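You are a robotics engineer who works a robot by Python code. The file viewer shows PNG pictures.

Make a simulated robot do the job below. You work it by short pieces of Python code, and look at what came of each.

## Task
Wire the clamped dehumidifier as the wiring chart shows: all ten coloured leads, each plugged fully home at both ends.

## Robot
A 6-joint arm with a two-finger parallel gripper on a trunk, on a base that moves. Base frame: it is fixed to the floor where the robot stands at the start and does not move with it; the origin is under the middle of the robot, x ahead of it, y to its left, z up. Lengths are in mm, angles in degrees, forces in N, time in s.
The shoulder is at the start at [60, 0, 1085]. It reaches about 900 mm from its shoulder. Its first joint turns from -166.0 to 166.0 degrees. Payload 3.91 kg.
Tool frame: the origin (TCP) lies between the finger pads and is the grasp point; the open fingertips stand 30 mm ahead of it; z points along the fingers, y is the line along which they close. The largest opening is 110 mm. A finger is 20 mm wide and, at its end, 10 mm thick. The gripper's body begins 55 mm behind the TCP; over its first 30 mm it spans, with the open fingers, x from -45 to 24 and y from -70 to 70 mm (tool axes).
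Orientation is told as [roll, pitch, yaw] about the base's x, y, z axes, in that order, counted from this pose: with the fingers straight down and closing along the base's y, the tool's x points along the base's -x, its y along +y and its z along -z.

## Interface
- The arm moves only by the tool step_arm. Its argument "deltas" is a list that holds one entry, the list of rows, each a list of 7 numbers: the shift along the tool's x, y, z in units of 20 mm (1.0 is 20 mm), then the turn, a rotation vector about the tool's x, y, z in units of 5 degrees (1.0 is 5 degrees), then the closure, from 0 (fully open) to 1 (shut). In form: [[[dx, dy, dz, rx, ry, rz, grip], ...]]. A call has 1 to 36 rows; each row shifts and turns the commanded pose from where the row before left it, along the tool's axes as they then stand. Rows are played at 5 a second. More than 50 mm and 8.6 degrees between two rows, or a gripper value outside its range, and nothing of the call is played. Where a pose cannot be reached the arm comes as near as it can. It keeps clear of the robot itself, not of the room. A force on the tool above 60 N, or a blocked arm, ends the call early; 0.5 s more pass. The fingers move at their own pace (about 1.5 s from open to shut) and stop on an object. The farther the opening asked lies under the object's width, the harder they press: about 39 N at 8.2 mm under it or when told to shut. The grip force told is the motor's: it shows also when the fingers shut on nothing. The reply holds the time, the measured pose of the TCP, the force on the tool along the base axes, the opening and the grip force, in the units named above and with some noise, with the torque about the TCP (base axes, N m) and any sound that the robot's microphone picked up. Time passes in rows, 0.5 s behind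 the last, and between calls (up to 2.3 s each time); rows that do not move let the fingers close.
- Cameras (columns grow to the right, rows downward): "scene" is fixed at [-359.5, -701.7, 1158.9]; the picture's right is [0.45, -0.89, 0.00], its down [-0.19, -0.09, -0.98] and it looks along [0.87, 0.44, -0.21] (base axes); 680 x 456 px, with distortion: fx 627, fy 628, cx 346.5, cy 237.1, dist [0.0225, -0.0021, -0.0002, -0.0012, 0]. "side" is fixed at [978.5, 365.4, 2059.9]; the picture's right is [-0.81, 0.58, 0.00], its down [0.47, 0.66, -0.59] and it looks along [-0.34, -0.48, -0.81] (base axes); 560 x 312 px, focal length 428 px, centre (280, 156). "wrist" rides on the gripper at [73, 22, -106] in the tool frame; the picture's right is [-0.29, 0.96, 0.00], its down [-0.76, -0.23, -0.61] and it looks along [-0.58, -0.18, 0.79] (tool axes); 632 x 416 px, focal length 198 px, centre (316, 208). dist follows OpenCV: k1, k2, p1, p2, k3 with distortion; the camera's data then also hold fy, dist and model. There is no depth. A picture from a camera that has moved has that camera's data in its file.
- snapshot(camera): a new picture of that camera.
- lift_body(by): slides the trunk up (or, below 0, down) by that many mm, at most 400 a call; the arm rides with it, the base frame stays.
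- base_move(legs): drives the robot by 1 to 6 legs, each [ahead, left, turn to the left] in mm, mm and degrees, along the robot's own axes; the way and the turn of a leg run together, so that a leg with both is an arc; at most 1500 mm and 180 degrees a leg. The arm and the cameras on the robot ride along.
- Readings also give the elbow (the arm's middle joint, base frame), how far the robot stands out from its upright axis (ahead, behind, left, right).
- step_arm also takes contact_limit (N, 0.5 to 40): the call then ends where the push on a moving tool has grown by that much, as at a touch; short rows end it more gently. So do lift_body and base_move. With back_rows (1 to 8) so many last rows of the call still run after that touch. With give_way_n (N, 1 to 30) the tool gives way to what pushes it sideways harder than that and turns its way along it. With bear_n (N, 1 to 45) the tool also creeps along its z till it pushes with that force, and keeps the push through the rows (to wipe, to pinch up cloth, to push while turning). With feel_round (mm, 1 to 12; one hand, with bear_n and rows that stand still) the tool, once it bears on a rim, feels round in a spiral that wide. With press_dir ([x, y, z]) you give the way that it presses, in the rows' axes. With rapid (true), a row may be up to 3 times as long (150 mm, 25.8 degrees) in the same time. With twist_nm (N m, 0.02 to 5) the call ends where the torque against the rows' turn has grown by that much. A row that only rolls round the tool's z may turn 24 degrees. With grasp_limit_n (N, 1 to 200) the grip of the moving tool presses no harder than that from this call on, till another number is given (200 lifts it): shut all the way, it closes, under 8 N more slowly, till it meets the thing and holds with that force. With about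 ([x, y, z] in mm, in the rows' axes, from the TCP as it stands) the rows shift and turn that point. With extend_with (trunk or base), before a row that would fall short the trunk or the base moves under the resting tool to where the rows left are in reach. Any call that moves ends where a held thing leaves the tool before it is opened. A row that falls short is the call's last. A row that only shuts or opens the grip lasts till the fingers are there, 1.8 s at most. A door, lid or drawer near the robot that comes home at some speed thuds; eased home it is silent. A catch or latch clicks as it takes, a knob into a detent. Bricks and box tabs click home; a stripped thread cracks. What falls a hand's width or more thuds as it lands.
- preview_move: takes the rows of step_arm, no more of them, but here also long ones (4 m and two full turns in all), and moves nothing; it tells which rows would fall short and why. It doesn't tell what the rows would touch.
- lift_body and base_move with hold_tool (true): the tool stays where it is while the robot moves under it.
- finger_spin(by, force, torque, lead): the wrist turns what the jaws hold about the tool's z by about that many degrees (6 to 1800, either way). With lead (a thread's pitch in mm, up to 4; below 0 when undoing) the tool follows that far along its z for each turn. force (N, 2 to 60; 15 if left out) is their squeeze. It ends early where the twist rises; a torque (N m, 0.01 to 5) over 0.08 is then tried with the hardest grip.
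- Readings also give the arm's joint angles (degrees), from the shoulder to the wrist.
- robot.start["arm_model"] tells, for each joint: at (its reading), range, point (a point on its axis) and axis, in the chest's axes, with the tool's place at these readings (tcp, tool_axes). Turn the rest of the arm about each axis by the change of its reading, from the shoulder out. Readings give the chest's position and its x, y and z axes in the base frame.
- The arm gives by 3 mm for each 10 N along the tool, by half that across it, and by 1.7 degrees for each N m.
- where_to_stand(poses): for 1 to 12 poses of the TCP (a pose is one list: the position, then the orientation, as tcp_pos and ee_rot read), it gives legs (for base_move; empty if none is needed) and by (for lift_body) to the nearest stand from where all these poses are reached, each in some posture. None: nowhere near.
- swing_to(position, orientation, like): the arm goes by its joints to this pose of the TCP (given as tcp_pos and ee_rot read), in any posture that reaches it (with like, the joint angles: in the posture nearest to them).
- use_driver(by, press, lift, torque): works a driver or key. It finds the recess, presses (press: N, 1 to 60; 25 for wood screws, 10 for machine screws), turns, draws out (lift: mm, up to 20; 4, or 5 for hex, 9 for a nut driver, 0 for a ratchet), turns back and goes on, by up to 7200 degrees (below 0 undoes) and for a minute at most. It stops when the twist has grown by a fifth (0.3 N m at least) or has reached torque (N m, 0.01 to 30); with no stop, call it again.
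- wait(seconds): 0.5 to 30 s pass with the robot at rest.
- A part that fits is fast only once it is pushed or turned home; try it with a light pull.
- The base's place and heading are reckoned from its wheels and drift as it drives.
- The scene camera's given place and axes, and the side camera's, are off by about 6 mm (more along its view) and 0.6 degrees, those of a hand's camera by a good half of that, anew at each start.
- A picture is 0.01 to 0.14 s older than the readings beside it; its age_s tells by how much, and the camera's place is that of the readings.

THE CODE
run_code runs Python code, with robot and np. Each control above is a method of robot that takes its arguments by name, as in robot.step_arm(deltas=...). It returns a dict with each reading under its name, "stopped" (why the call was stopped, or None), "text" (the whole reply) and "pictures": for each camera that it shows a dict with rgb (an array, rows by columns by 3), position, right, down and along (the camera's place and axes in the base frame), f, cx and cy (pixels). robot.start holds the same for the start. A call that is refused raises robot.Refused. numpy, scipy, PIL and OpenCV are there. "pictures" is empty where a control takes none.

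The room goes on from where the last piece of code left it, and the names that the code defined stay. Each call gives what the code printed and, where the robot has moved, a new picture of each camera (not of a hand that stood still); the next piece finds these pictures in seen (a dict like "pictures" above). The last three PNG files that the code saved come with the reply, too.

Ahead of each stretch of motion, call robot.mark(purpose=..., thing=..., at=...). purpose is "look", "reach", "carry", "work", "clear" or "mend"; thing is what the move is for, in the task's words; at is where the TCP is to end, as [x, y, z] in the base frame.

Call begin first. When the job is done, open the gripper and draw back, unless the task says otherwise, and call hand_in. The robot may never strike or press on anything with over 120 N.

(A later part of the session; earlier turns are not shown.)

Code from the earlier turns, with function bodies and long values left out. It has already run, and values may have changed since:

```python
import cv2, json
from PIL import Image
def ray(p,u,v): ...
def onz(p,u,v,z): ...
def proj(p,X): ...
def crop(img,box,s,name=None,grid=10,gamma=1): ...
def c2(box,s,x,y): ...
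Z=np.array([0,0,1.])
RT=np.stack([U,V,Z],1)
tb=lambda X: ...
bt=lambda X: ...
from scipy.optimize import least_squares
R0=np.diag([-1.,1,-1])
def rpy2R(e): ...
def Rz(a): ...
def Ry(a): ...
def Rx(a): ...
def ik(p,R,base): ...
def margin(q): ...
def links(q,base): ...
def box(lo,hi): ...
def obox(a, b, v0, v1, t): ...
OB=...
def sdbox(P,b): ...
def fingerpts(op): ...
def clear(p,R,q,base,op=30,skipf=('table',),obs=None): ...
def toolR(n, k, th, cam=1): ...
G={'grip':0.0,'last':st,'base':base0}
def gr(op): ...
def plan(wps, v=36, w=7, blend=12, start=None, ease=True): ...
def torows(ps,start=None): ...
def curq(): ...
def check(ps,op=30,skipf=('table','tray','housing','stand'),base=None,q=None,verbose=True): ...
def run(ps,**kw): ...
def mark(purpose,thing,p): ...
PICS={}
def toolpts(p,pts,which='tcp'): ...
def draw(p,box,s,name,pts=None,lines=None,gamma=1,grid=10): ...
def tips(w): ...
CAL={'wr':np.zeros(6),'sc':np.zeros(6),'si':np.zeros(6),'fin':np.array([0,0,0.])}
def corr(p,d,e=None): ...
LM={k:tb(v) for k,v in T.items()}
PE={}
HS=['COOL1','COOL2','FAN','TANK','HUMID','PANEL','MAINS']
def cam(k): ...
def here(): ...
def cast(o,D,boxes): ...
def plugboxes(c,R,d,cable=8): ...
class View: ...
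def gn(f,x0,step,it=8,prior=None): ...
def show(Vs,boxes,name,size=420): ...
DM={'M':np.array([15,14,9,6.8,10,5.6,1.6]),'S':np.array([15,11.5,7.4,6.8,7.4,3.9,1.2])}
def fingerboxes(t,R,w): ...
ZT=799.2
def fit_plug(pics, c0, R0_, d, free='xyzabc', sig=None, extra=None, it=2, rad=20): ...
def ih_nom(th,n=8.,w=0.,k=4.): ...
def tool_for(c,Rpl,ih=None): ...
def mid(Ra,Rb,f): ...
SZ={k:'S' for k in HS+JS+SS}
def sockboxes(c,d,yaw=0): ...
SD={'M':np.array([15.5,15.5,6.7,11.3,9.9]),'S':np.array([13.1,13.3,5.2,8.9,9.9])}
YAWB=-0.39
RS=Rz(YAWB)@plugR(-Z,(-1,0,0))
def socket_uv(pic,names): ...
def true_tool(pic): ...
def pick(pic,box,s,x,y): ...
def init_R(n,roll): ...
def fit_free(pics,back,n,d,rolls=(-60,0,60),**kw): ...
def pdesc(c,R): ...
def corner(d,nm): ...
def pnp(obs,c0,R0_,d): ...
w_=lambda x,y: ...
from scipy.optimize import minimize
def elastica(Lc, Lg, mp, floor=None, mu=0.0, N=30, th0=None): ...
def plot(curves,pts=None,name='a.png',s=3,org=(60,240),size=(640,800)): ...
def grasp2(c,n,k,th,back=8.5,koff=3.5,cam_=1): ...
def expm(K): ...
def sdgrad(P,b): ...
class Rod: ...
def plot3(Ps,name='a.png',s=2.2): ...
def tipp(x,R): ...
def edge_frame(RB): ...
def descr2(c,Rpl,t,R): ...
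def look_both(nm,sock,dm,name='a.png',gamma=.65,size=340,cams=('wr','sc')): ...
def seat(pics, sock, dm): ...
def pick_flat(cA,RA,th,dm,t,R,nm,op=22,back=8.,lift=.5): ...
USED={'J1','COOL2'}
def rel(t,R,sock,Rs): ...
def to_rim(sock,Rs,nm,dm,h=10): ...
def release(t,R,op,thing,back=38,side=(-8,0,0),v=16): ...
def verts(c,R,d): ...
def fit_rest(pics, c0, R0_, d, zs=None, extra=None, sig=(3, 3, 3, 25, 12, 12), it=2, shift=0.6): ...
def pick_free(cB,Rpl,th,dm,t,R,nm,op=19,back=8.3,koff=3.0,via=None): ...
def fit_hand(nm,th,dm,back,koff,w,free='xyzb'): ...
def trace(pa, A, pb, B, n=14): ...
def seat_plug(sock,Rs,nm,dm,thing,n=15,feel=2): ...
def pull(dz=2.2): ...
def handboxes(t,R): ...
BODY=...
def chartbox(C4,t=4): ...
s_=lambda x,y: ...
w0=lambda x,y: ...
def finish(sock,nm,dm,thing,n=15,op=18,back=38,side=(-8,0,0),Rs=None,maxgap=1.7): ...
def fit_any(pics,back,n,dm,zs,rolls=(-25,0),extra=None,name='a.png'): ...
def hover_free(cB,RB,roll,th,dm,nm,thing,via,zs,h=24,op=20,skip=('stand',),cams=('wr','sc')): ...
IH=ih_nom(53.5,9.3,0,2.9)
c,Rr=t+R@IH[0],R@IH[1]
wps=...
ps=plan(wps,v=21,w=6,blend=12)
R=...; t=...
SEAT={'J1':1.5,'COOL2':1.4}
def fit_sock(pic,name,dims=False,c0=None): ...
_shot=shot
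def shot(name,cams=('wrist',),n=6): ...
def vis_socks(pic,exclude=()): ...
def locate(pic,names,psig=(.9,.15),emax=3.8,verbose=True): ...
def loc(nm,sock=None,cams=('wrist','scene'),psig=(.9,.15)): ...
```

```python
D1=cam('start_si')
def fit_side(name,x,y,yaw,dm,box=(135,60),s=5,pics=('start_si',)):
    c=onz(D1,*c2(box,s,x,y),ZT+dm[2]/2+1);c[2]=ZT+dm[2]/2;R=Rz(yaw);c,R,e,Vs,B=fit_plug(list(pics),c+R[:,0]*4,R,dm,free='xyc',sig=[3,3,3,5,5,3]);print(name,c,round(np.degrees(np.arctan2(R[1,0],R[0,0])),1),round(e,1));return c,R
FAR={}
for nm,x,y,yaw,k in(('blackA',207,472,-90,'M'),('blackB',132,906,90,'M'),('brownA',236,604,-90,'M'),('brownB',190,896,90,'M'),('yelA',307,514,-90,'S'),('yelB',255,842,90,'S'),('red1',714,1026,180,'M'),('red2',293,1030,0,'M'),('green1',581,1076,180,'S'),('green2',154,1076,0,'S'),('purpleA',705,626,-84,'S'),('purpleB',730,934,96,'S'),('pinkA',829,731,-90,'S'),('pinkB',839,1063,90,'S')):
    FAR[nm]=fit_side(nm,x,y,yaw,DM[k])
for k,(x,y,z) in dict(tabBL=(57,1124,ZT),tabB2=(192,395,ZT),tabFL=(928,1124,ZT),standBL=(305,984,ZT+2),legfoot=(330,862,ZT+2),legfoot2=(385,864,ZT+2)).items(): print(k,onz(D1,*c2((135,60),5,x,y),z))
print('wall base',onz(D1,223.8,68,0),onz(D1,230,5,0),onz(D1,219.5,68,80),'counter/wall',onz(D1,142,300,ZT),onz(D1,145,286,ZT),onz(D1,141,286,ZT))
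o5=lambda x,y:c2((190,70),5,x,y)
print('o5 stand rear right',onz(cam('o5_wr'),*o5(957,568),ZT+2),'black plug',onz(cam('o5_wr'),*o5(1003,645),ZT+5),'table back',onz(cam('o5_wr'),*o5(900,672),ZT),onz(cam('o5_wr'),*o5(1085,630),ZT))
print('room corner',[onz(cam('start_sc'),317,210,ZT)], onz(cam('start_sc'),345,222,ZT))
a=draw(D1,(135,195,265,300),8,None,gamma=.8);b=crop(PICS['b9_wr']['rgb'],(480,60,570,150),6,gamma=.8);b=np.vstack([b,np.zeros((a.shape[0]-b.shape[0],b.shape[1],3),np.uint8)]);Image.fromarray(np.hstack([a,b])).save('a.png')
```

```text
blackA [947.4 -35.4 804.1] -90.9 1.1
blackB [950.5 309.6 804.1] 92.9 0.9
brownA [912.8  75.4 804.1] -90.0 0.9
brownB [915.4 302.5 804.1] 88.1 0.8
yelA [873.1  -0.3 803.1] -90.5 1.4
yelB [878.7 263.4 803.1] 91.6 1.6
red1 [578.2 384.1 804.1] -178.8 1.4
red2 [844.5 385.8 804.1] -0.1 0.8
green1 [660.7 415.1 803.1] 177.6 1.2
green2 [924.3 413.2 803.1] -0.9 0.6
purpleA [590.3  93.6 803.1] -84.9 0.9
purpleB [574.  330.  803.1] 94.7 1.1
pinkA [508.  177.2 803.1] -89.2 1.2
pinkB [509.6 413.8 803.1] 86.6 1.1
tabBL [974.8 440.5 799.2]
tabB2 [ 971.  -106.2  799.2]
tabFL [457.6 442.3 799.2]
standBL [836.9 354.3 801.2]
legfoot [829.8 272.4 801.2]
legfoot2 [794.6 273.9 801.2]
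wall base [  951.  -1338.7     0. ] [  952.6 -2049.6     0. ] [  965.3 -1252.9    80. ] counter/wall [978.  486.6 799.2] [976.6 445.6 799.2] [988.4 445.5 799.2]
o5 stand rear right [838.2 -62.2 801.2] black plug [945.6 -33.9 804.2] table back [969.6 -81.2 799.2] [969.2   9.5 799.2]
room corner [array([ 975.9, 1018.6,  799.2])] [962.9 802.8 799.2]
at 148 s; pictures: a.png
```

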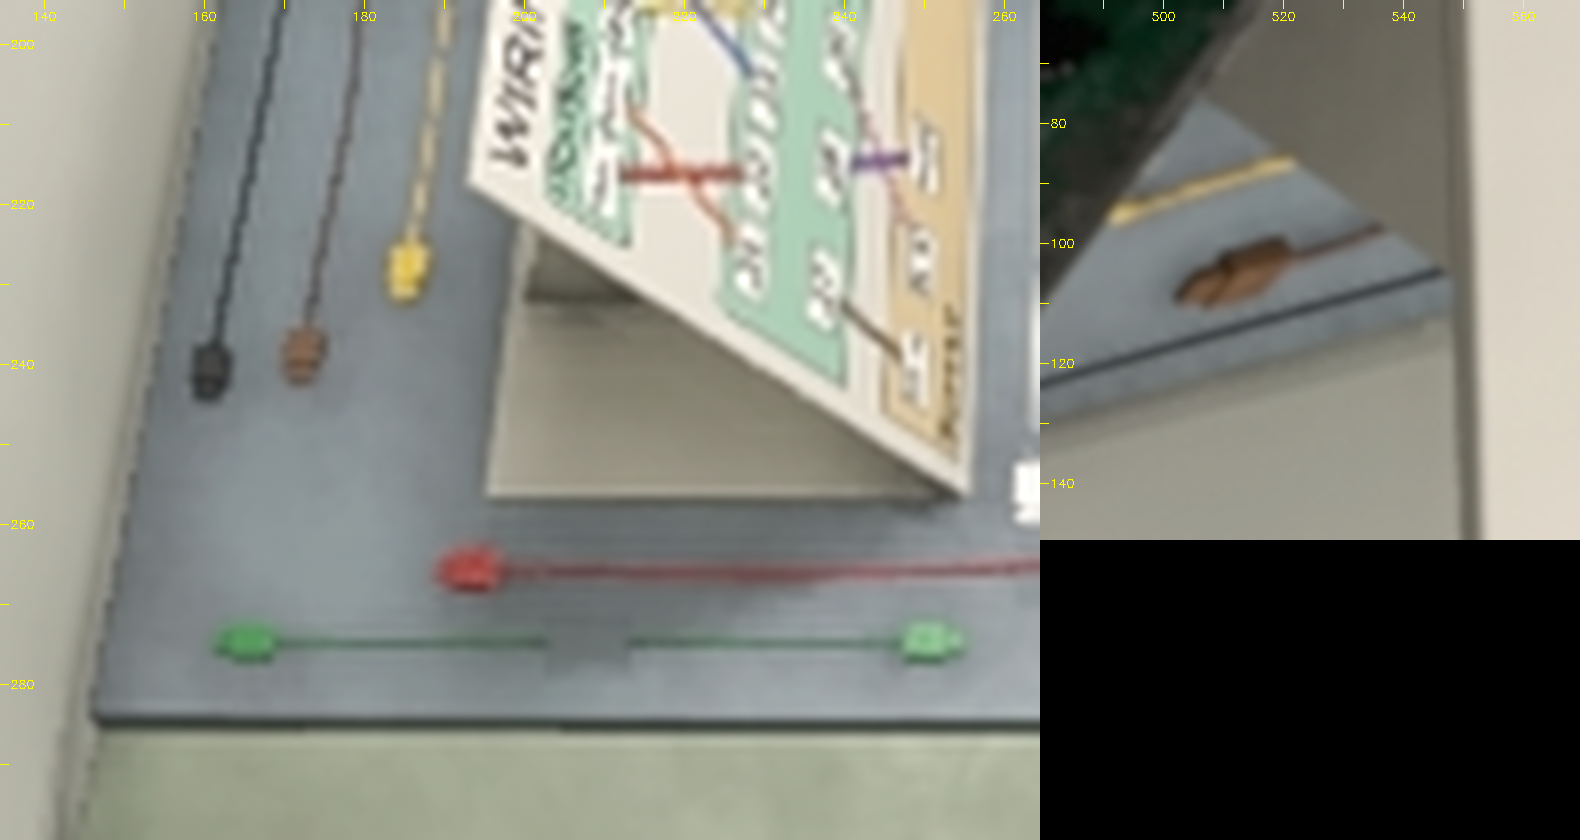

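```python
OB['wall']=(np.array([1024.5,0,1200.]),np.array([50,2000,1200.]),Rz(-.4))
OB['stand']=box((650,-63,799),(838,355,804));OB['standleg']=obox((828,801),(788,1040),16,275,8)
def armpts(q,base,R):
    s,e,f,w,y1,y3=links(q,base);t=np.linspace(0,1,13)[:,None]
    P=[s+(e-s)*t[::2],e+(f-e)*t[::3],f+(w-f)*t,w+y3*np.array([[-18.],[18]]),w+R[:,2]*np.array([[25.],[48]]),e+y1*np.array([[-30.],[30]])]
    r=[np.full(7,55),np.full(5,46),np.linspace(43,35,13),np.full(2,38),np.full(2,38),np.full(2,58)]
    return np.vstack(P),np.concatenate(r)
p=cam('w10r_sc');t,R=true_tool('w10r_wr');A,rr=armpts(curq(),G['base'],R);im=np.ascontiguousarray(p['rgb'].copy())
for a,r_ in zip(A,rr):
    q=proj(p,a)[0];cv2.circle(im,(int(q[0]),int(q[1])),int(r_*627/((a-p['position'])@p['along'])),(255,0,255),1)
Image.fromarray(im[:300]).save('a.png')
FO={k:OB[k] for k in('wall','chart','standleg','stand','table','housing','hwallL')}
def fetchR(x,a0=90,fl=0): return Rz(a0+x[2])@Rx(x[0])@Ry(x[1])@R0@Rz(fl)
def fetch_pose(c,x,a0=90,fl=0,op=22):
    R=fetchR(x,a0,fl);p=np.array(c,float)-25*R[:,2];zmin=(fingerpts(op)@R.T+p)[:,2].min()
    p=p+R[:,2]*((ZT+1-zmin)/R[2,2]);return p,R
def score(c,x,base,fl,op=22):
    p,R=fetch_pose(c,x,90,fl,op);best=(-200,None,'')
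    for q in ik(p,R,base):
        cl=clear(p,R,q,base,op,skipf=('table',),obs=FO);s=min(cl[0],margin(q)*2)
        if s>best[0]: best=(s,q,cl[1])
    return best
rng=np.random.default_rng(0)
def opt(c,base,lim,fl):
    best=None
    for x0 in([0,45,0],[-10,25,15],[0,0,20]):
        f=lambda x:-score(c,np.clip(x,lim[0],lim[1]),base,fl)[0]+.05*np.abs(x[[0,2]]).sum()
        r=minimize(f,np.array(x0,float),method='Nelder-Mead',options=dict(maxfev=90,initial_simplex=np.array(x0)+np.vstack([np.zeros(3),np.eye(3)*12])))
        if best is None or r.fun<best.fun: best=r
    x=np.clip(best.x,lim[0],lim[1]);s=score(c,x,base,fl);return x,s
lim=(np.array([-30,-10,-45]),np.array([30,58,45]))
for b in[(280,130,35.5,1148),(360,130,35.5,1148)]:
    print(b)
    for k in('yelB','brownB','blackB'):
        for fl in(0,180):
            c=FAR[k][0]-7*FAR[k][1][:,0];x,s=opt(c,b,lim,fl);print('  ',k,fl,x,round(s[0],1),s[1],s[2])
```

```text
(280, 130, 35.5, 1148)
   yelB 0 [-15.1  58.   -6.2] 18.4 [  5.5  93.9  31.5 -50.   91.2 -29. ] finger-stand
   yelB 180 [-22.6  48.1  -8.7] 18.1 [  6.2  85.4  46.6 130.2 -77.2 -16.9] finger-stand
   brownB 0 [-19.5  47.3   7.4] 34.4 [  4.4  85.   46.6 -54.9  69.  -27. ] arm-chart
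   brownB 180 [-13.5  50.6  11.7] 34.4 [  4.1  86.9  43.5 -54.8  72.1 144.9] body-table
   blackB 0 [-30.   50.1  21.8] 21.7 [  3.8  83.   56.2 -74.6  57.3 -12.2] finger-wall
   blackB 180 [-30.   49.7  21.8] 21.6 [  3.9  82.8  56.6 105.4 -56.8 -12.1] body-table
(360, 130, 35.5, 1148)
   yelB 0 [ 8.1 13.  -0.2] 19.2 [ 19.4  68.8  70.9 -13.   52.4 -65.6] arm-wall
   yelB 180 [ 7.6 18.4 -0.8] 19.2 [ 17.2  69.9  69.4 -18.1  55.4 120.2] body-standleg
   brownB 0 [-19.4  47.    9.4] 34.8 [ -0.2  77.3  67.4 -58.1  62.9 -14.1] arm-chart
   brownB 180 [-13.8  49.9  11.1] 35.1 [ -0.1  79.3  63.4 124.4 -67.  -22. ] body-table
   blackB 0 [-30.   46.3  24. ] 21.9 [  0.4  75.2  77.5 -82.9  51.5   4.1] finger-wall
   blackB 180 [-30.   49.6  21.8] 21.6 [ -1.   77.4  73.4 101.7 -56.8   1.8] finger-wall
at 148 s; pictures: a.png
```

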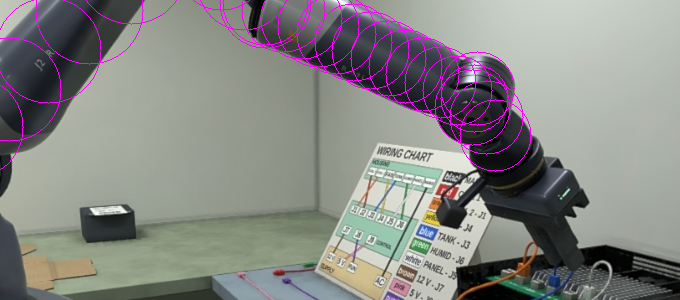

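```python
def chestbox(b): R=Rz(b[2]);return (np.array([b[0],b[1],b[3]-205])+R@np.array([40,0,0.]),np.array([150,150,42.]),R)
def ev(nm,p,R,b,op=20,skip=('table','stand','tray','housing')):
    qs=ik(p,R,b)
    if not qs: print(nm,'unreachable');return
    q=min(qs,key=lambda q:abs(q[3]));cl=clear(p,R,q,b,op,skipf=skip);ch=sdbox(BODY@R.T+p,chestbox(b)).min()
    print(nm,q,round(margin(q)),round(cl[0],1),cl[1],'chest',round(ch))
def nose_grasp(c,Rpl,th,yaw=0,roll=0,cam_=1):
    # hand leaning over the nose side; C1 just behind the body's middle
    Rq=Rz(yaw)@Rpl@Rx(roll);n,k=-Rq[:,0],Rq[:,2];R=toolR(n,k,th,cam_);C1=c+n*6-k*(c[2]-ZT-1.0-abs(np.sin(np.radians(roll)))*20);return C1+10*cam_*R[:,0]-30*R[:,2],R
for b in[(265,130,0,1148),(265,130,20,1148),(290,130,0,1148)]:
    print(b)
    for th in(50,56): ev('yel %d'%th,*nose_grasp(*FAR['yelB'],th),b);ev('brown',*nose_grasp(*FAR['brownB'],th,5),b)
    for ya in(15,22,30): ev('black %d'%ya,*nose_grasp(*FAR['blackB'],50,ya,0),b)
    for k,ya in(('red1',0),('red1',8),('green1',0),('green2',0),('red2',-10)):
        c,R=FAR[k];Rq=Rz(ya)@R;ev(k+' %d'%ya,*grasp2(c,Rq[:,0],Z,46,10,3),b)
    ev('pickA',*grasp2(np.array([540,100,803.]),np.array([0,-1.,0]),Z,55),b)
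    for k in('J2','J6','J7','12V','AC','COOL1','MAINS'): ev(k,*tool_for(LM[k],RS,ih_nom(55)),b,11)
```

```text
(265, 130, 0, 1148)
yel 50 [-28.7  91.   33.1 -43.1  86.  -47.7] 27 -17.6 arm-chart chest 368
brown [-30.3 105.1   1.2 -43.6  98.9 -59.8] -1 -12.4 arm-chart chest 407
yel 56 [-30.   95.3  27.  -46.9  92.  -48.1] 23 -11.7 arm-chart chest 368
brown unreachable
black 15 [-30.6 101.4   9.3 -48.5  86.  -66.2] 7 -15.3 body-wall chest 426
black 22 [-30.9  95.1  23.3 -51.7  76.3 -64.2] 21 -8.5 body-wall chest 413
black 30 [-30.9  90.4  34.4 -56.2  67.1 -63. ] 28 -0.9 finger-wall chest 401
red1 0 [-31.2  74.9  72.9  21.8  75.2  16. ] 40 -24.1 arm-chart chest 180
red1 8 [-33.7  75.7  70.3  17.7  77.9  13.7] 37 -1.3 body-chart chest 188
green1 0 [-28.7  82.6  51.2  21.8  87.9  21.9] 27 -16.6 arm-chart chest 263
green2 0 [-33.8  76.3  68.8  77.8 -24.7 129. ] 42 8.7 finger-counter chest 341
red2 -10 [-39.3  72.1  82.9  76.6 -34.1 145.1] 27 11.8 body-chart chest 265
pickA [-37.5  74.9 112.4 -57.   50.8   7.5] 40 21.8 body-table chest 29
J2 [ 63.4  57.9 109.8 -81.1 -31.2  21.5] 42 29.5 finger-plate chest 107
J6 [  70.2   62.5   89.3   68.5   35.4 -130.1] 42 29.4 finger-plate chest 217
J7 [ 68.4  57.4 116.4 -76.7 -33.1  10.5] 36 26.8 finger-clampL1 chest 72
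12V [ 76.6  58.7 119.3 -79.1 -34.6   3.5] 33 15.9 finger-clampL2 chest 64
AC [  81.7   63.1   90.1   62.7   39.6 -135.6] 36 3.6 finger-trafo chest 226
COOL1 [  46.2   45.6  106.3   85.4   24.3 -125. ] 46 6.9 finger-hwallL chest 123
MAINS [  59.6   56.8   78.2   53.    38.1 -100.2] 61 11.5 finger-hwallR chest 261
(265, 130, 20, 1148)
yel 50 [ -6.9  89.9  35.7 -44.2  83.8 -47.7] 28 -13.3 arm-chart chest 391
brown [ -8.6 101.3   9.5 -43.9  94.6 -57.8] 8 -3.5 arm-chart chest 438
yel 56 [ -8.2  93.9  30.2 -47.8  89.6 -47.8] 24 -6.6 arm-chart chest 394
brown unreachable
black 15 [ -8.9  98.8  15.1 -49.3  82.7 -64.9] 13 -15.3 body-wall chest 461
black 22 [ -9.1  93.5  27.  -52.7  73.8 -63.4] 24 -8.5 body-wall chest 451
black 30 [ -9.1  89.2  37.3 -57.5  65.  -62.3] 29 -0.9 finger-wall chest 438
red1 0 [-8.9 74.4 74.6 20.3 74.5 14.4] 40 -24.3 arm-chart chest 219
red1 8 [-11.5  75.1  72.2  16.2  77.   12.1] 38 -1.3 body-chart chest 228
green1 0 [-6.7 81.8 53.2 20.5 87.3 20.1] 28 -14.0 arm-chart chest 302
green2 0 [-11.6  75.7  70.8  72.5 -23.9 132.9] 39 8.7 finger-counter chest 381
red2 -10 [-16.9  71.6  84.9  71.8 -33.6 148.2] 24 11.8 body-chart chest 304
pickA [-13.5  75.3 113.7 -62.4  50.4   9.7] 38 21.8 body-table chest 34
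J2 [ 84.4  58.5 106.2 -87.2 -31.1  27.5] 46 29.5 finger-plate chest 153
J6 [  90.7   63.9   85.    64.5   36.7 -125.6] 46 29.4 finger-plate chest 262
J7 [ 89.2  57.6 112.9 -82.6 -32.6  16.6] 39 26.8 finger-clampL1 chest 117
12V [ 96.8  58.6 115.8 -84.5 -34.1   9.8] 36 15.9 finger-clampL2 chest 96
AC [ 101.6   64.4   85.7   59.6   41.1 -131.4] 41 3.6 finger-trafo chest 247
COOL1 [  67.9   46.8  102.9   79.5   25.5 -120.2] 49 6.9 finger-hwallL chest 160
MAINS [ 80.4  58.8  73.5  50.3  40.2 -97.4] 59 11.5 finger-hwallR chest 317
(290, 130, 0, 1148)
yel 50 [-29.9  87.5  41.6 -42.8  82.9 -43.6] 31 -16.4 arm-chart chest 343
brown [-31.4  96.5  20.2 -42.5  92.  -51.9] 18 -6.5 arm-chart chest 382
yel 56 [-31.2  91.4  36.4 -46.2  88.9 -43.5] 26 -10.3 arm-chart chest 343
brown [-32.6 102.4  10.6 -46.9  99.  -54.2] 9 -4.8 arm-chart chest 383
black 15 [-31.7  94.8  24.  -48.8  81.4 -59.4] 22 -15.3 body-wall chest 401
black 22 [-32.   90.8  33.5 -52.5  73.5 -58.8] 27 -8.5 body-wall chest 389
black 30 [-32.2  87.1  42.5 -57.5  65.3 -58. ] 31 -0.9 finger-wall chest 377
red1 0 [-32.8  73.5  77.7  23.4  71.8  15.4] 43 -24.2 arm-chart chest 156
red1 8 [-35.3  74.2  75.1  19.1  74.5  13.4] 41 -1.3 body-chart chest 165
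green1 0 [-29.9  80.2  57.6  22.8  83.9  21.2] 31 -16.6 arm-chart chest 239
green2 0 [-35.4  74.8  73.7  72.9 -26.4 136. ] 36 8.1 arm-chart chest 318
red2 -10 [-41.3  71.1  86.8  74.7 -35.7 149.8] 22 11.8 body-chart chest 243
pickA [-41.   75.8 115.2 -55.9  48.3  11.1] 37 21.8 body-table chest 4
J2 [ 67.3  57.7 111.6 -82.5 -32.2  18.6] 40 29.5 finger-plate chest 99
J6 [  73.3   62.1   91.    68.    36.3 -132.8] 39 29.4 finger-plate chest 212
J7 [ 73.   57.4 117.8 -79.4 -33.8   8.2] 34 26.8 finger-clampL1 chest 70
12V [ 81.7  58.7 120.1 -83.  -34.8   2.1] 32 15.9 finger-clampL2 chest 64
AC [  85.    62.9   90.7   61.1   40.7 -137.3] 35 3.6 finger-trafo chest 226
COOL1 [  49.1   44.5  109.5   87.5   25.5 -130.2] 42 6.9 finger-hwallL chest 105
MAINS [  62.1   55.6   81.    54.2   38.5 -104. ] 62 11.5 finger-hwallR chest 253
at 148 s; pictures: none, as the robot has not moved
```

```python
def nose_pose(k,th,yaw,roll,op=24,cam_=1):
    c,Rpl=FAR[k];cb=c-7.3*Rpl[:,0];Rq=Rz(yaw)@Rpl@Rx(roll);n,kk=-Rq[:,0],Rq[:,2];R=toolR(n,kk,th,cam_)
    p=cb+1.5*n-3*kk+10*cam_*R[:,0]-30*R[:,2];p=p+kk*(ZT+.9-(fingerpts(op)@R.T+p)[:,2].min())/kk[2];return p,R
def sc2(k,b,th,yaw,roll,op=24):
    p,R=nose_pose(k,th,yaw,roll,op);qs=ik(p,R,b)
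    if not qs: return -99,'',None
    q=min(qs,key=lambda q:abs(q[3]));cl=clear(p,R,q,b,op,skipf=('table',),obs={a:FO[a] for a in('wall','chart','standleg','table')});return min(cl[0],margin(q)),cl[1],q
for b in[(280,130,35.5,1148),(320,130,35.5,1148),(260,190,20,1148),(270,230,0,1148)]:
    print(b)
    for k in('yelB','brownB','blackB'):
        o=[]
        for ya in((0,10,20,30) if k!='blackB' else (20,30,40,50)):
            rs=[(sc2(k,b,th,ya,ro),th,ya,ro) for th in(35,45,52,58) for ro in(0,8)];x=max(rs,key=lambda r:r[0][0]);o.append((round(float(x[0][0])),x[0][1])+x[1:])
        print('  ',k,o)
a=crop(PICS['start_wr']['rgb'],(400,0,632,330),2.2,gamma=.5);b=crop(PICS['start_sc']['rgb'],(0,250,340,456),2.2,gamma=.5);b=np.vstack([b,np.zeros((a.shape[0]-b.shape[0],b.shape[1],3),np.uint8)]);Image.fromarray(np.hstack([a,b])).save('a.png')
for col in(20,90,260): o,d=ray(cam('start_sc'),col,400);print(o+d*(480-o[1])/d[1])
```

```text
(280, 130, 35.5, 1148)
   yelB [(-3, 'arm-chart', 58, 0, 0), (7, 'arm-chart', 58, 10, 0), (11, 'arm-chart', 58, 20, 8), (2, 'body-standleg', 58, 30, 8)]
   brownB [(-7, 'arm-chart', 52, 0, 0), (14, 'arm-chart', 58, 10, 0), (18, 'body-table', 58, 20, 0), (20, 'arm-chart', 52, 30, 8)]
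   blackB [(-5, 'body-wall', 58, 20, 0), (1, 'finger-wall', 58, 30, 0), (1, 'finger-wall', 58, 40, 0), (2, 'finger-wall', 58, 50, 8)]
(320, 130, 35.5, 1148)
   yelB [(0, 'arm-chart', 58, 0, 0), (8, 'arm-chart', 58, 10, 0), (12, 'arm-chart', 58, 20, 8), (2, 'body-standleg', 58, 30, 8)]
   brownB [(2, 'arm-chart', 58, 0, 0), (14, 'body-wall', 58, 10, 0), (18, 'arm-chart', 52, 20, 0), (21, 'arm-chart', 52, 30, 8)]
   blackB [(-5, 'body-wall', 58, 20, 0), (1, 'finger-wall', 58, 30, 0), (1, 'finger-wall', 58, 40, 0), (2, 'arm-chart', 58, 50, 0)]
(260, 190, 20, 1148)
   yelB [(7, 'arm-chart', 58, 0, 0), (15, 'arm-chart', 58, 10, 0), (13, 'body-standleg', 58, 20, 8), (2, 'body-standleg', 58, 30, 8)]
   brownB [(3, 'body-wall', 52, 0, 0), (14, 'body-wall', 58, 10, 0), (22, 'body-wall', 52, 20, 0), (26, 'arm-chart', 52, 30, 0)]
   blackB [(-5, 'body-wall', 58, 20, 0), (1, 'finger-wall', 58, 30, 0), (1, 'finger-wall', 58, 40, 0), (3, 'finger-wall', 58, 50, 0)]
(270, 230, 0, 1148)
   yelB [(12, 'arm-chart', 58, 0, 0), (17, 'arm-chart', 58, 10, 8), (13, 'body-standleg', 58, 20, 8), (2, 'body-standleg', 58, 30, 8)]
   brownB [(3, 'body-wall', 45, 0, 0), (14, 'body-wall', 58, 10, 0), (22, 'body-wall', 52, 20, 0), (27, 'body-table', 52, 30, 0)]
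   blackB [(-5, 'body-wall', 58, 20, 0), (1, 'finger-wall', 58, 30, 0), (1, 'finger-wall', 58, 40, 0), (3, 'finger-wall', 58, 50, 0)]
[ 93.4 480.  594.9]
[213.7 480.  565. ]
[569.3 480.  477.3]
at 148 s; pictures: a.png
```

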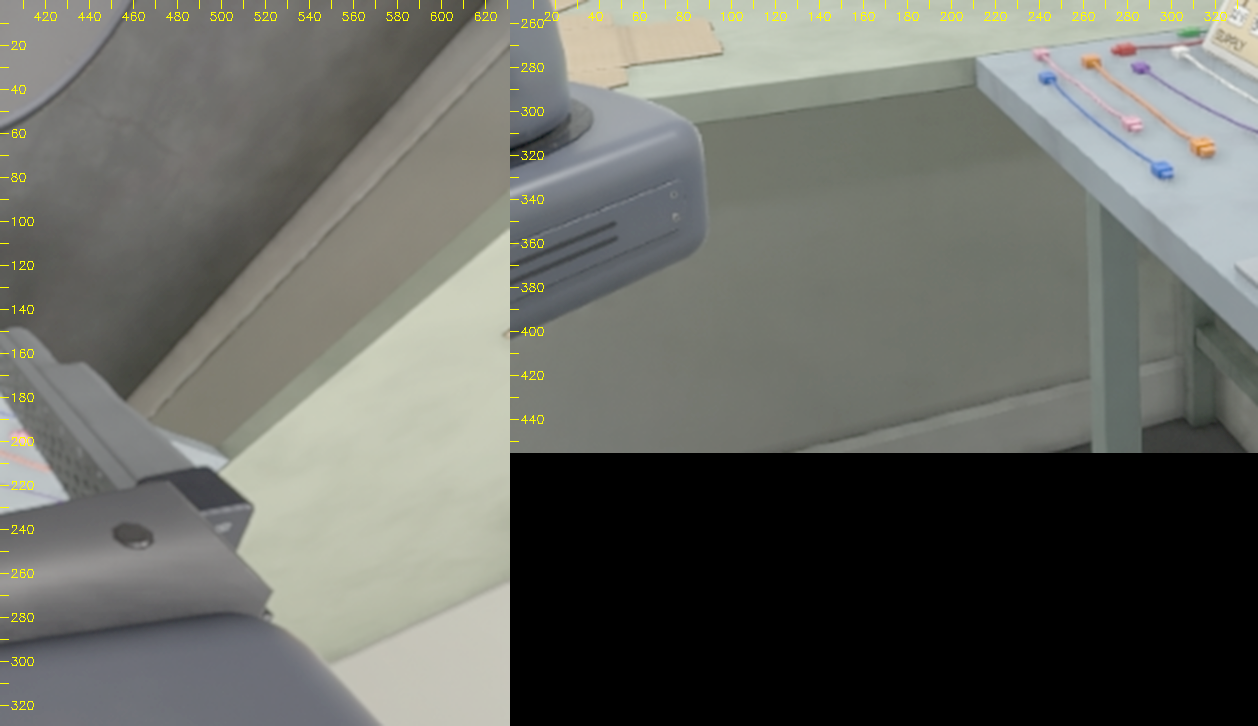

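```python
p=cam('o11_wr');print('left leg foot',onz(p,441,22,0),onz(p,443,38,0),'right leg foot',onz(p,248,92,0),onz(p,257,100,0))
ps_=cam('start_sc')
for col in(263,268,285):
    o,d=ray(ps_,col,450);print([ (o+d*(v-o[1])/d[1]).round() for v in(370,400)])
b=(255,225,0,1148)
for k,args in(('yelB',(56,5,0)),('yelB',(56,10,0)),('brownB',(52,10,0)),('brownB',(50,15,0)),('blackB',(52,30,0,18)),('blackB',(52,35,0,18))): print(k,args,sc2(k,b,*args))
for k,ya in(('red1',0),('red1',8),('green1',0),('green1',6),('green2',0),('red2',0),('red2',-6)):
  for th in(46,52):
    c,R=FAR[k];Rq=Rz(ya)@R;ev(k+' %d %d'%(ya,th),*grasp2(c,Rq[:,0],Z,th,10,3),b,skip=('table','stand','counter'))
ev('pickA',*grasp2(np.array([545,100,803.]),np.array([0,-1.,0]),Z,55),b)
for k in('J2','J6','AC','COOL1','MAINS'): ev(k,*tool_for(LM[k],RS,ih_nom(55)),b,11)
```

```text
left leg foot [556.6 398.3   0. ] [605.2 412.    0. ] right leg foot [ 552.3 -353.3    0. ] [ 590.7 -332.7    0. ]
[array([533., 370., 420.]), array([544., 400., 401.])]
[array([544., 370., 417.]), array([556., 400., 398.])]
[array([584., 370., 406.]), array([596., 400., 386.])]
yelB (56, 5, 0) (np.float64(12.134031195139102), 'arm-chart', array([-21.9,  87.5,  46.2, -55.2,  76.8, -45.7]))
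yelB (56, 10, 0) (np.float64(15.387294579062889), 'arm-chart', array([-22.2,  85.6,  51.2, -58.8,  72.3, -44.8]))
brownB (52, 10, 0) (np.float64(12.66027789584951), 'body-wall', array([-23.2,  91.8,  32.5, -50.7,  79.7, -54.2]))
brownB (50, 15, 0) (np.float64(16.75711541736976), 'body-wall', array([-23. ,  88.2,  39.7, -52.1,  73. , -54.3]))
blackB (52, 30, 0, 18) (np.float64(2.251814424805559), 'finger-wall', array([-22.8,  85.8,  47.5, -65.5,  58.4, -57.3]))
blackB (52, 35, 0, 18) (np.float64(2.2456426066286994), 'finger-wall', array([-22.4,  84. ,  52.2, -70.2,  53.8, -55.7]))
red1 0 46 [-20.5  72.8  80.2  14.5  71.9   9.1] 43 -24.8 arm-chart chest 169
red1 0 52 [-19.8  76.3  75.1  14.8  79.4   8.9] 36 -10.6 arm-chart chest 186
red1 8 46 [-23.3  73.2  78.7  10.5  73.5   6.9] 41 -1.3 body-chart chest 168
red1 8 52 [-22.8  76.8  73.5  10.8  81.1   6.8] 34 -1.0 body-chart chest 184
green1 0 46 [-19.5  79.4  59.8  15.6  84.9  14.1] 30 -5.0 arm-chart chest 256
green1 0 52 [-18.8  83.4  53.7  16.6  92.8  14.3] 22 -12.2 arm-chart chest 270
green1 6 46 [-21.2  80.   58.1  12.6  86.6  11.7] 28 9.4 body-chart chest 256
green1 6 52 [-20.7  84.2  51.8  13.4  94.7  11.8] 20 4.0 arm-chart chest 272
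green2 0 46 [-23.6  73.7  77.4  51.4 -22.4 148.3] 24 5.7 arm-chart chest 329
green2 0 52 [-24.4  75.4  79.2  41.6 -30.5 158.8] 13 4.5 arm-chart chest 319
red2 0 46 [-24.3  69.6  94.8  33.8 -32.3 168. ] 4 -2.9 arm-chart chest 247
red2 0 52 [-25.3  72.1  96.1  30.7 -41.5 172.3] 0 -1.3 body-chart chest 237
red2 -6 46 [-26.6  69.8  93.2  45.9 -32.7 163.1] 9 7.7 body-chart chest 249
red2 -6 52 [-27.9  72.3  94.3  41.9 -41.4 168.6] 3 2.2 body-chart chest 239
pickA [-17.   76.4 116.8 -82.6  52.2  16.1] 35 21.8 body-table chest 44
J2 [  67.9   61.6   92.5   73.2   33.6 -133.3] 39 29.5 finger-plate chest 200
J6 [  72.7   69.9   68.1   52.5   43.5 -112.1] 48 29.4 finger-plate chest 312
AC [  82.1   70.4   68.5   49.9   47.9 -118.5] 48 3.6 finger-trafo chest 321
COOL1 [  53.6   51.7   90.3   63.1   31.  -107. ] 62 6.9 finger-hwallL chest 201
MAINS [ 63.4  67.1  54.9  42.6  49.1 -89.1] 51 11.5 finger-hwallR chest 354
at 148 s; pictures: none, as the robot has not moved
```

```python
for k in('red1','green1'):
  c,R=FAR[k]
  for th in(36,40,44,48):
    o=[]
    for ya,ro in((4,0),(7,0),(7,3),(7,-3),(10,0),(10,3),(10,-3),(14,0)):
        Rq=Rz(ya)@R@Rx(ro);bk=(7.75+3.3)/np.tan(np.radians(th))+.3 if k=='red1' else (6.55+3)/np.tan(np.radians(th))+.5;p,Rt=grasp2(c,Rq[:,0],Rq[:,2],th,bk,3.3);q=min(ik(p,Rt,b),key=lambda q:abs(q[3]))
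        cl=clear(p,Rt,q,b,20,skipf=('table',),obs={'chart':OB['chart']});o.append((ya,ro,round(float(cl[0])),cl[1][0]))
    print(k,th,o)
```

```text
red1 36 [(4, 0, 0, 'a'), (7, 0, 6, 'a'), (7, 3, 14, 'a'), (7, -3, -1, 'a'), (10, 0, 12, 'a'), (10, 3, 16, 'b'), (10, -3, 4, 'a'), (14, 0, 12, 'b')]
red1 40 [(4, 0, -9, 'a'), (7, 0, -2, 'a'), (7, 3, 7, 'a'), (7, -3, -10, 'a'), (10, 0, 6, 'a'), (10, 3, 9, 'b'), (10, -3, -3, 'a'), (14, 0, 5, 'b')]
red1 44 [(4, 0, -13, 'a'), (7, 0, -4, 'a'), (7, 3, 3, 'b'), (7, -3, -13, 'a'), (10, 0, -1, 'b'), (10, 3, 1, 'b'), (10, -3, -4, 'a'), (14, 0, 1, 'b')]
red1 48 [(4, 0, -11, 'a'), (7, 0, -2, 'a'), (7, 3, -2, 'b'), (7, -3, -10, 'a'), (10, 0, -2, 'b'), (10, 3, -1, 'b'), (10, -3, -2, 'b'), (14, 0, -1, 'b')]
green1 36 [(4, 0, 3, 'b'), (7, 0, 5, 'b'), (7, 3, 10, 'b'), (7, -3, 1, 'b'), (10, 0, 7, 'b'), (10, 3, 12, 'b'), (10, -3, 3, 'b'), (14, 0, 11, 'b')]
green1 40 [(4, 0, 3, 'b'), (7, 0, 6, 'b'), (7, 3, 10, 'b'), (7, -3, 3, 'b'), (10, 0, 9, 'b'), (10, 3, 12, 'b'), (10, -3, 6, 'b'), (14, 0, 13, 'b')]
green1 44 [(4, 0, 5, 'b'), (7, 0, 8, 'b'), (7, 3, 11, 'b'), (7, -3, 7, 'a'), (10, 0, 12, 'b'), (10, 3, 14, 'b'), (10, -3, 11, 'b'), (14, 0, 17, 'b')]
green1 48 [(4, 0, 3, 'a'), (7, 0, 11, 'a'), (7, 3, 14, 'b'), (7, -3, 4, 'a'), (10, 0, 16, 'b'), (10, 3, 18, 'b'), (10, -3, 12, 'a'), (14, 0, 21, 'b')]
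at 148 s; pictures: none, as the robot has not moved
```

```python
ODO={'d':np.zeros(3),'a':0.}
def odo(X): return Rz(ODO['a'])@np.array(X,float)+ODO['d']
def pose_of(r): return odo(tb(r['tcp_pos'])),Rz(ODO['a'])@RT.T@rpy2R(r['ee_rot'])
def mark(purpose,thing,p): robot.mark(purpose=purpose,thing=thing,at=[round(float(a),1) for a in bt(Rz(-ODO['a'])@(np.array(p)-ODO['d']))])
def tcam(p):
    p=dict(p);w=p['rgb'].shape[0]==416
    for k in('position','right','down','along'):
        p[k]=tb(p[k])
        if w: p[k]=odo(p[k]) if k=='position' else Rz(ODO['a'])@p[k]
    return p
def base_of(r):
    x,y,h=r['robot x, y, heading'];X=odo(tb([x,y,0]));return (X[0],X[1],h+35.5+ODO['a'],r['chest position'][2])
c,R=FAR['red1'];Rq=Rz(8)@R@Rx(3);pgr,Rgr=grasp2(c,Rq[:,0],Rq[:,2],40,13,3.3)
NB_=(255,225,0,1148)
pt=Rz(35.5)@(pgr+[-25,0,0]-[255,225,0]);pt[2]=960;Rt=Rz(35.5)@Rgr;t,R=G['cmd']
ps=plan([(np.array([560,-200,1015.]),mid(R,Rt,.15),gr(24)),(pt,Rt)],v=38,w=7.5,blend=40);print(pt)
ok=check(ps);print(robot.preview_move(deltas=[torows(ps)])['text'])
if ok:
    mark('reach','red lead',pt);r=run(ps)
    r=robot.lift_body(by=62);G['last']=r;print(r['text'])
```

```text
[166.9 321.  960. ]
rows 23 margin 31 maxjump 7 clear (56.9, 'finger-hwallR', 0) qend [-26.3  41.9  93.3   8.7  84.2  14.2]
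every row is in reach
t 153.8 tcp [167.5 319.6 964.9] err [ 0.6 -1.4  4.9] 0.22 F [-1.  -0.7 -0.5] w 23.7 0.0 stop None ["joints allow a turn about the tool's z of: [150.0, -180.0]"]
clock: 155.1
tcp_pos: [322.3, 163.1, 1025.2]
ee_rot: [-3.8, 40.0, 6.9]
ft_force: [-0.1, 0.8, -0.5]
torque: [0.0, 0.03, 0.01]
gripper_width: 23.7
gripper_force: 0.0
joint angles: [-26.0, 41.2, 0.0, 93.5, 8.7, 84.6, 14.0]
elbow: [256.0, 95.1, 1441.6]
trunk travel left (down, up): [-587.0, 3.0]
robot x, y, heading: [-0.9, -1.2, -0.1]
stands out: [516.0, 296.0, 296.0, 296.0]
chest position: [1.0, 0.6, 1148.1]
chest axes: [[1.0, 0.0, -0.0007], [0.0, 1.0, -0.0009], [0.0007, 0.0009, 1.0]]
at 155 s; pictures: scene, wrist, side
```

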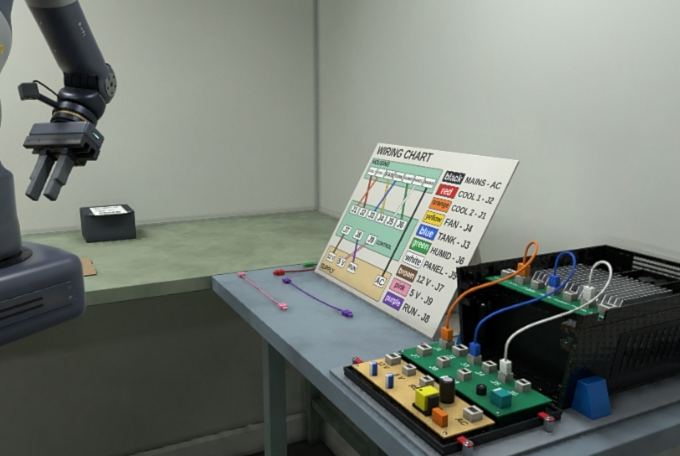

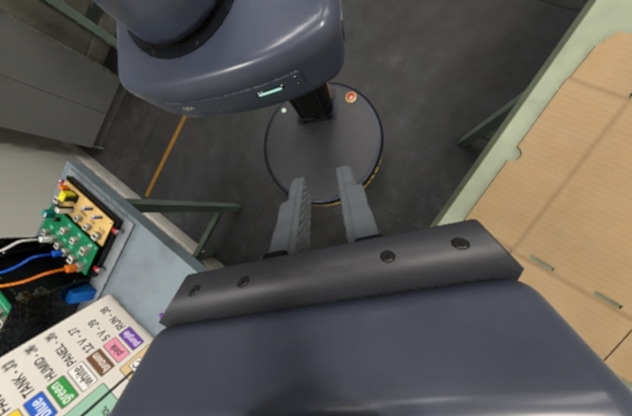

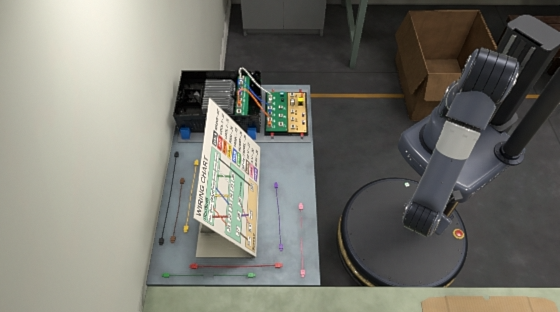

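```python
p=shot('m1',('wrist',));p=cam('m1_wr')
print('counter leg foot',onz(p,459,143,0),onz(p,466,147,0),'table right leg',onz(p,240,207,0))
print('counter edge',onz(p,437,222,ZT),onz(p,590,10,ZT))
crop(p['rgb'],(380,40,600,240),4,'a.png',gamma=.6)
```

```text
counter leg foot [-382.1  563.2    0. ] [-379.   601.5    0. ] table right leg [ 562.9 -349.4    0. ]
counter edge [113.2 449.2 799.2] [-240.1  455.9  799.2]
at 155 s; pictures: a.png
```

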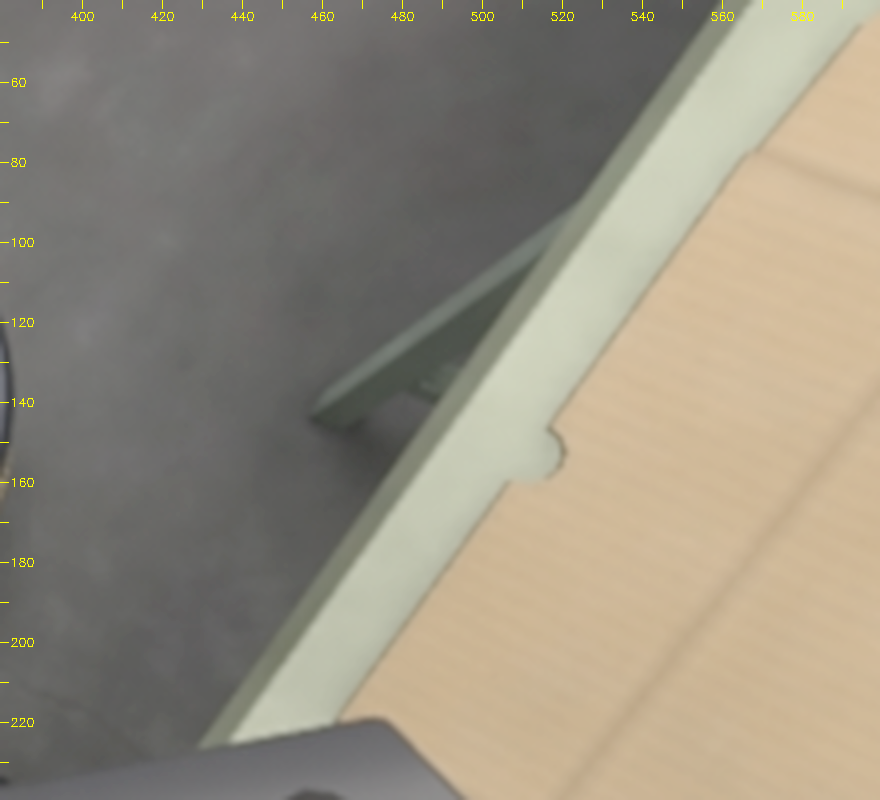

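```python
mark('reach','red lead',np.array([pgr[0]-25,pgr[1],1025]))
r=robot.base_move(legs=[[0,0,-35.4],[253,222,0]]);G['last']=r;print(r['text'])
G['base']=base_of(r);print(G['base'])
p=shot('m2',('wrist','scene','side'));t,R=true_tool('m2_wr');print(t)
draw(cam('m2_wr'),(0,0,316,416),2.5,'a.png',[LM[k] for k in SZ]+[FAR['purpleA'][0],FAR['pinkA'][0]])
draw(cam('m2_sc'),(200,100,340,300),4,'b.png',toolpts({'tcp':(t,R)},tips(24)))
```

```text
clock: 159.1
tcp_pos: [691.9, -9.6, 1027.5]
ee_rot: [-3.8, 40.0, -28.3]
ft_force: [0.3, -0.1, -0.6]
torque: [0.0, -0.02, 0.02]
gripper_width: 23.7
gripper_force: 0.1
joint angles: [-26.0, 41.1, 0.0, 93.6, 8.7, 84.6, 14.0]
elbow: [597.5, -26.5, 1441.2]
trunk travel left (down, up): [-587.0, 3.0]
robot x, y, heading: [330.5, 40.8, -35.0]
stands out: [515.0, 296.0, 296.0, 296.0]
chest position: [333.9, 42.5, 1146.0]
chest axes: [[0.8196, -0.573, -0.0003], [0.573, 0.8196, -0.0007], [0.0006, 0.0004, 1.0]]
(np.float64(245.3724982237572), np.float64(225.1382400114034), 0.5, 1146.0)
[ 567.2  394.5 1026.5]
at 159 s; pictures: scene, wrist, side, a.png, b.png
```

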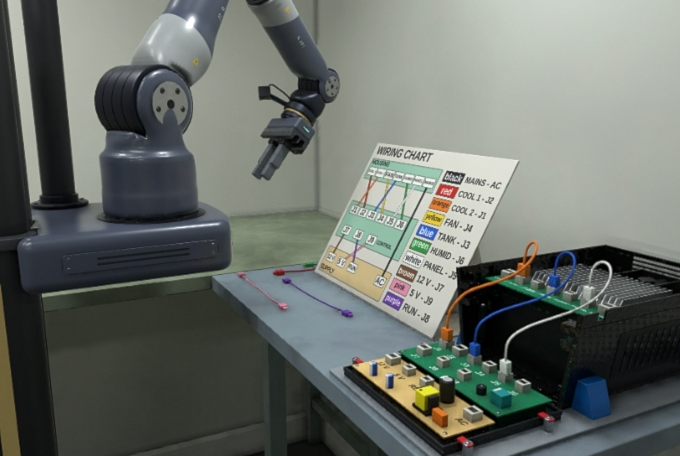

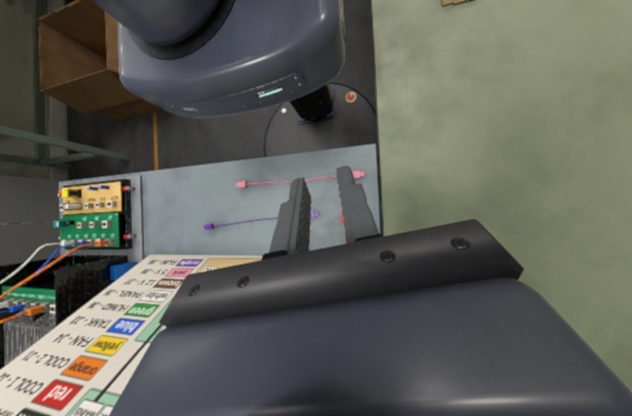

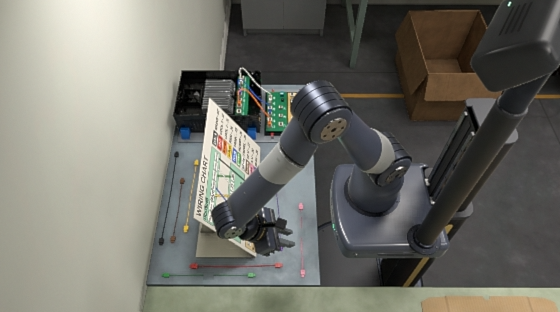

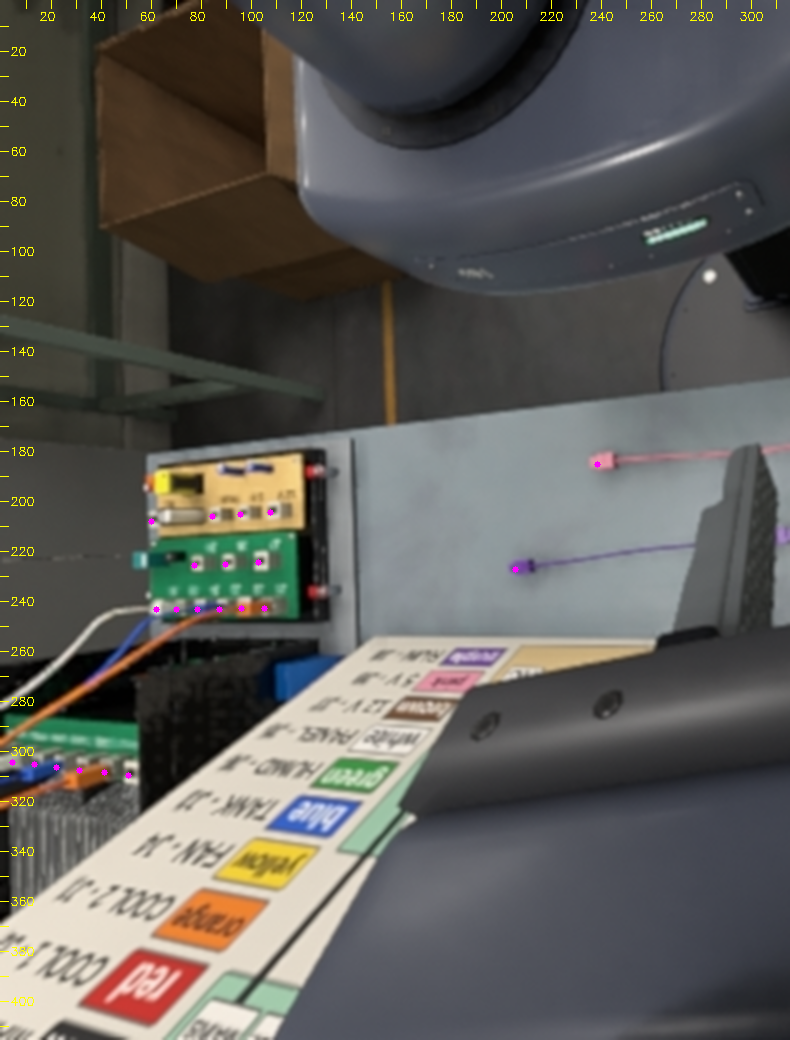

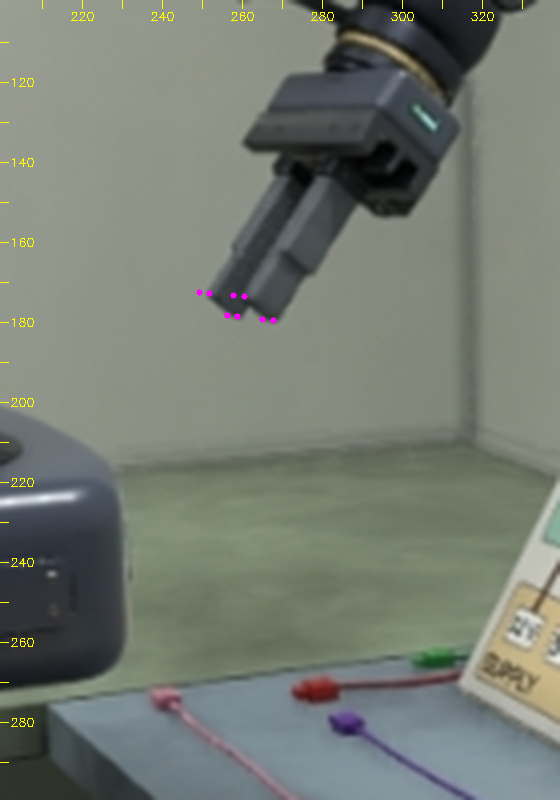

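```python
# best places of the two untouched front plugs, from earlier close views
cP,RP,e,_,_=fit_plug(['w1_wr','w2_wr','o3_wr'],*FAR['purpleA'],DM['S'],free='xyc');FAR['purpleA']=(cP,RP);print(cP,e)
cK,RK,e,_,_=fit_plug(['start_sc','start_si','start_wr'],*FAR['pinkA'],DM['S'],free='xyc');FAR['pinkA']=(cK,RK);print(cK,e)
def drift(pic,socks,plugs=(),extra=()):
    PE.pop(pic,None);obs=[(LM[o[0]],o[1]) for o in socket_uv(pic,socks) if o[2]<4]
    for k,dm in plugs:
        c,R,e,_,_=fit_plug([pic],*FAR[k],dm,free='xy',sig=[8]*6);obs.append((FAR[k][0],proj(cam(pic),c)[0]))
    obs+=list(extra);c0=true_tool(pic)[0]
    f=lambda e:np.concatenate([((proj(corr(PICS[pic],CAL['wr'],e),[o[0] for o in obs])-np.array([o[1] for o in obs]))/.3).ravel(),e/[5,5,.9,.12,.12,.6]])
    s=least_squares(f,np.zeros(6),loss='soft_l1');print(np.round(s.x,2).tolist(),np.round(s.fun[:-6]*.3,1).tolist());return s.x,c0
def apply_drift(e,c0):
    Rd=Rz(e[5]);d=c0+np.r_[e[:2],0]-Rd@c0;ODO['d']=Rd@ODO['d']+d;ODO['a']+=e[5];G['base']=base_of(G['last']);print(ODO,G['base'])
e,c0=drift('m2_wr',['12V','5V','RUN','J7','J8','J9'],[('purpleA',DM['S']),('pinkA',DM['S']),('pinkB',DM['S'])])
apply_drift(e,c0)
G['cmd']=here()
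ps=plan([(pgr+[-12,3,70],Rgr),(pgr+[-2,1,22],Rgr,gr(22))],v=30,blend=15)
if check(ps,op=22,skipf=('stand',)):
    r=run(ps);shot('r1',('wrist','scene'));t,R=true_tool('r1_wr')
    cA,RA,e,Vs,B=fit_plug(['r1_wr'],*FAR['red1'],DM['M'],free='xyc',extra=fingerboxes(t,R,22));pdesc(cA,RA)
    c3,R3,e,_,_=fit_plug(['start_sc','start_si'],*FAR['red1'],DM['M'],free='xyc');pdesc(c3,R3)
    a=show(Vs,B[:2],None,400);b=draw(cam('r1_sc'),(230,150,390,310),2.5,None,toolpts({'tcp':(t,R)},tips(22)))[:399];Image.fromarray(np.hstack([a,b])).save('a.png')
```

```text
[589.9  93.9 803.1] 1.2538126713465656
[507.8 175.6 803.1] 1.7544159941291644
[0.38, -0.03, 0.99, -0.09, 0.01, 0.13] [0.1, 0.1, 0.0, 0.1, -0.1, -0.1, 0.1, -0.2, 0.0, -0.0, -0.2, 0.0, -0.0, -0.1, -0.8, 0.6, 0.3, -0.1]
{'d': array([ 1.3, -1.3,  0. ]), 'a': np.float64(0.12993302541549043)} (np.float64(246.14079429666822), np.float64(224.37917322592367), np.float64(0.6299330254154905), 1146.0)
rows 8 margin 31 maxjump 4 clear (16.9, 'arm-chart', 7) qend [-24.1  67.1  82.9   8.2  69.6  11. ]
t 161.0 tcp [602.5 387.4 852.5] err [ 2.2 -3.   0.3] 0.16 F [-0.1 -0.9 -0.9] w 22.8 0.0 stop None ["joints allow a turn about the tool's z of: [160.0, -180.0]"]
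shoulder [577.54, 385.41, 804.1] heading 179.3 dip -0.0 roll 0.0 k [0.0, 0.0, 1.0]
shoulder [578.19, 383.72, 804.1] heading -178.4 dip -0.0 roll 0.0 k [0.0, 0.0, 1.0]
at 161 s; pictures: scene, wrist, side, a.png
```

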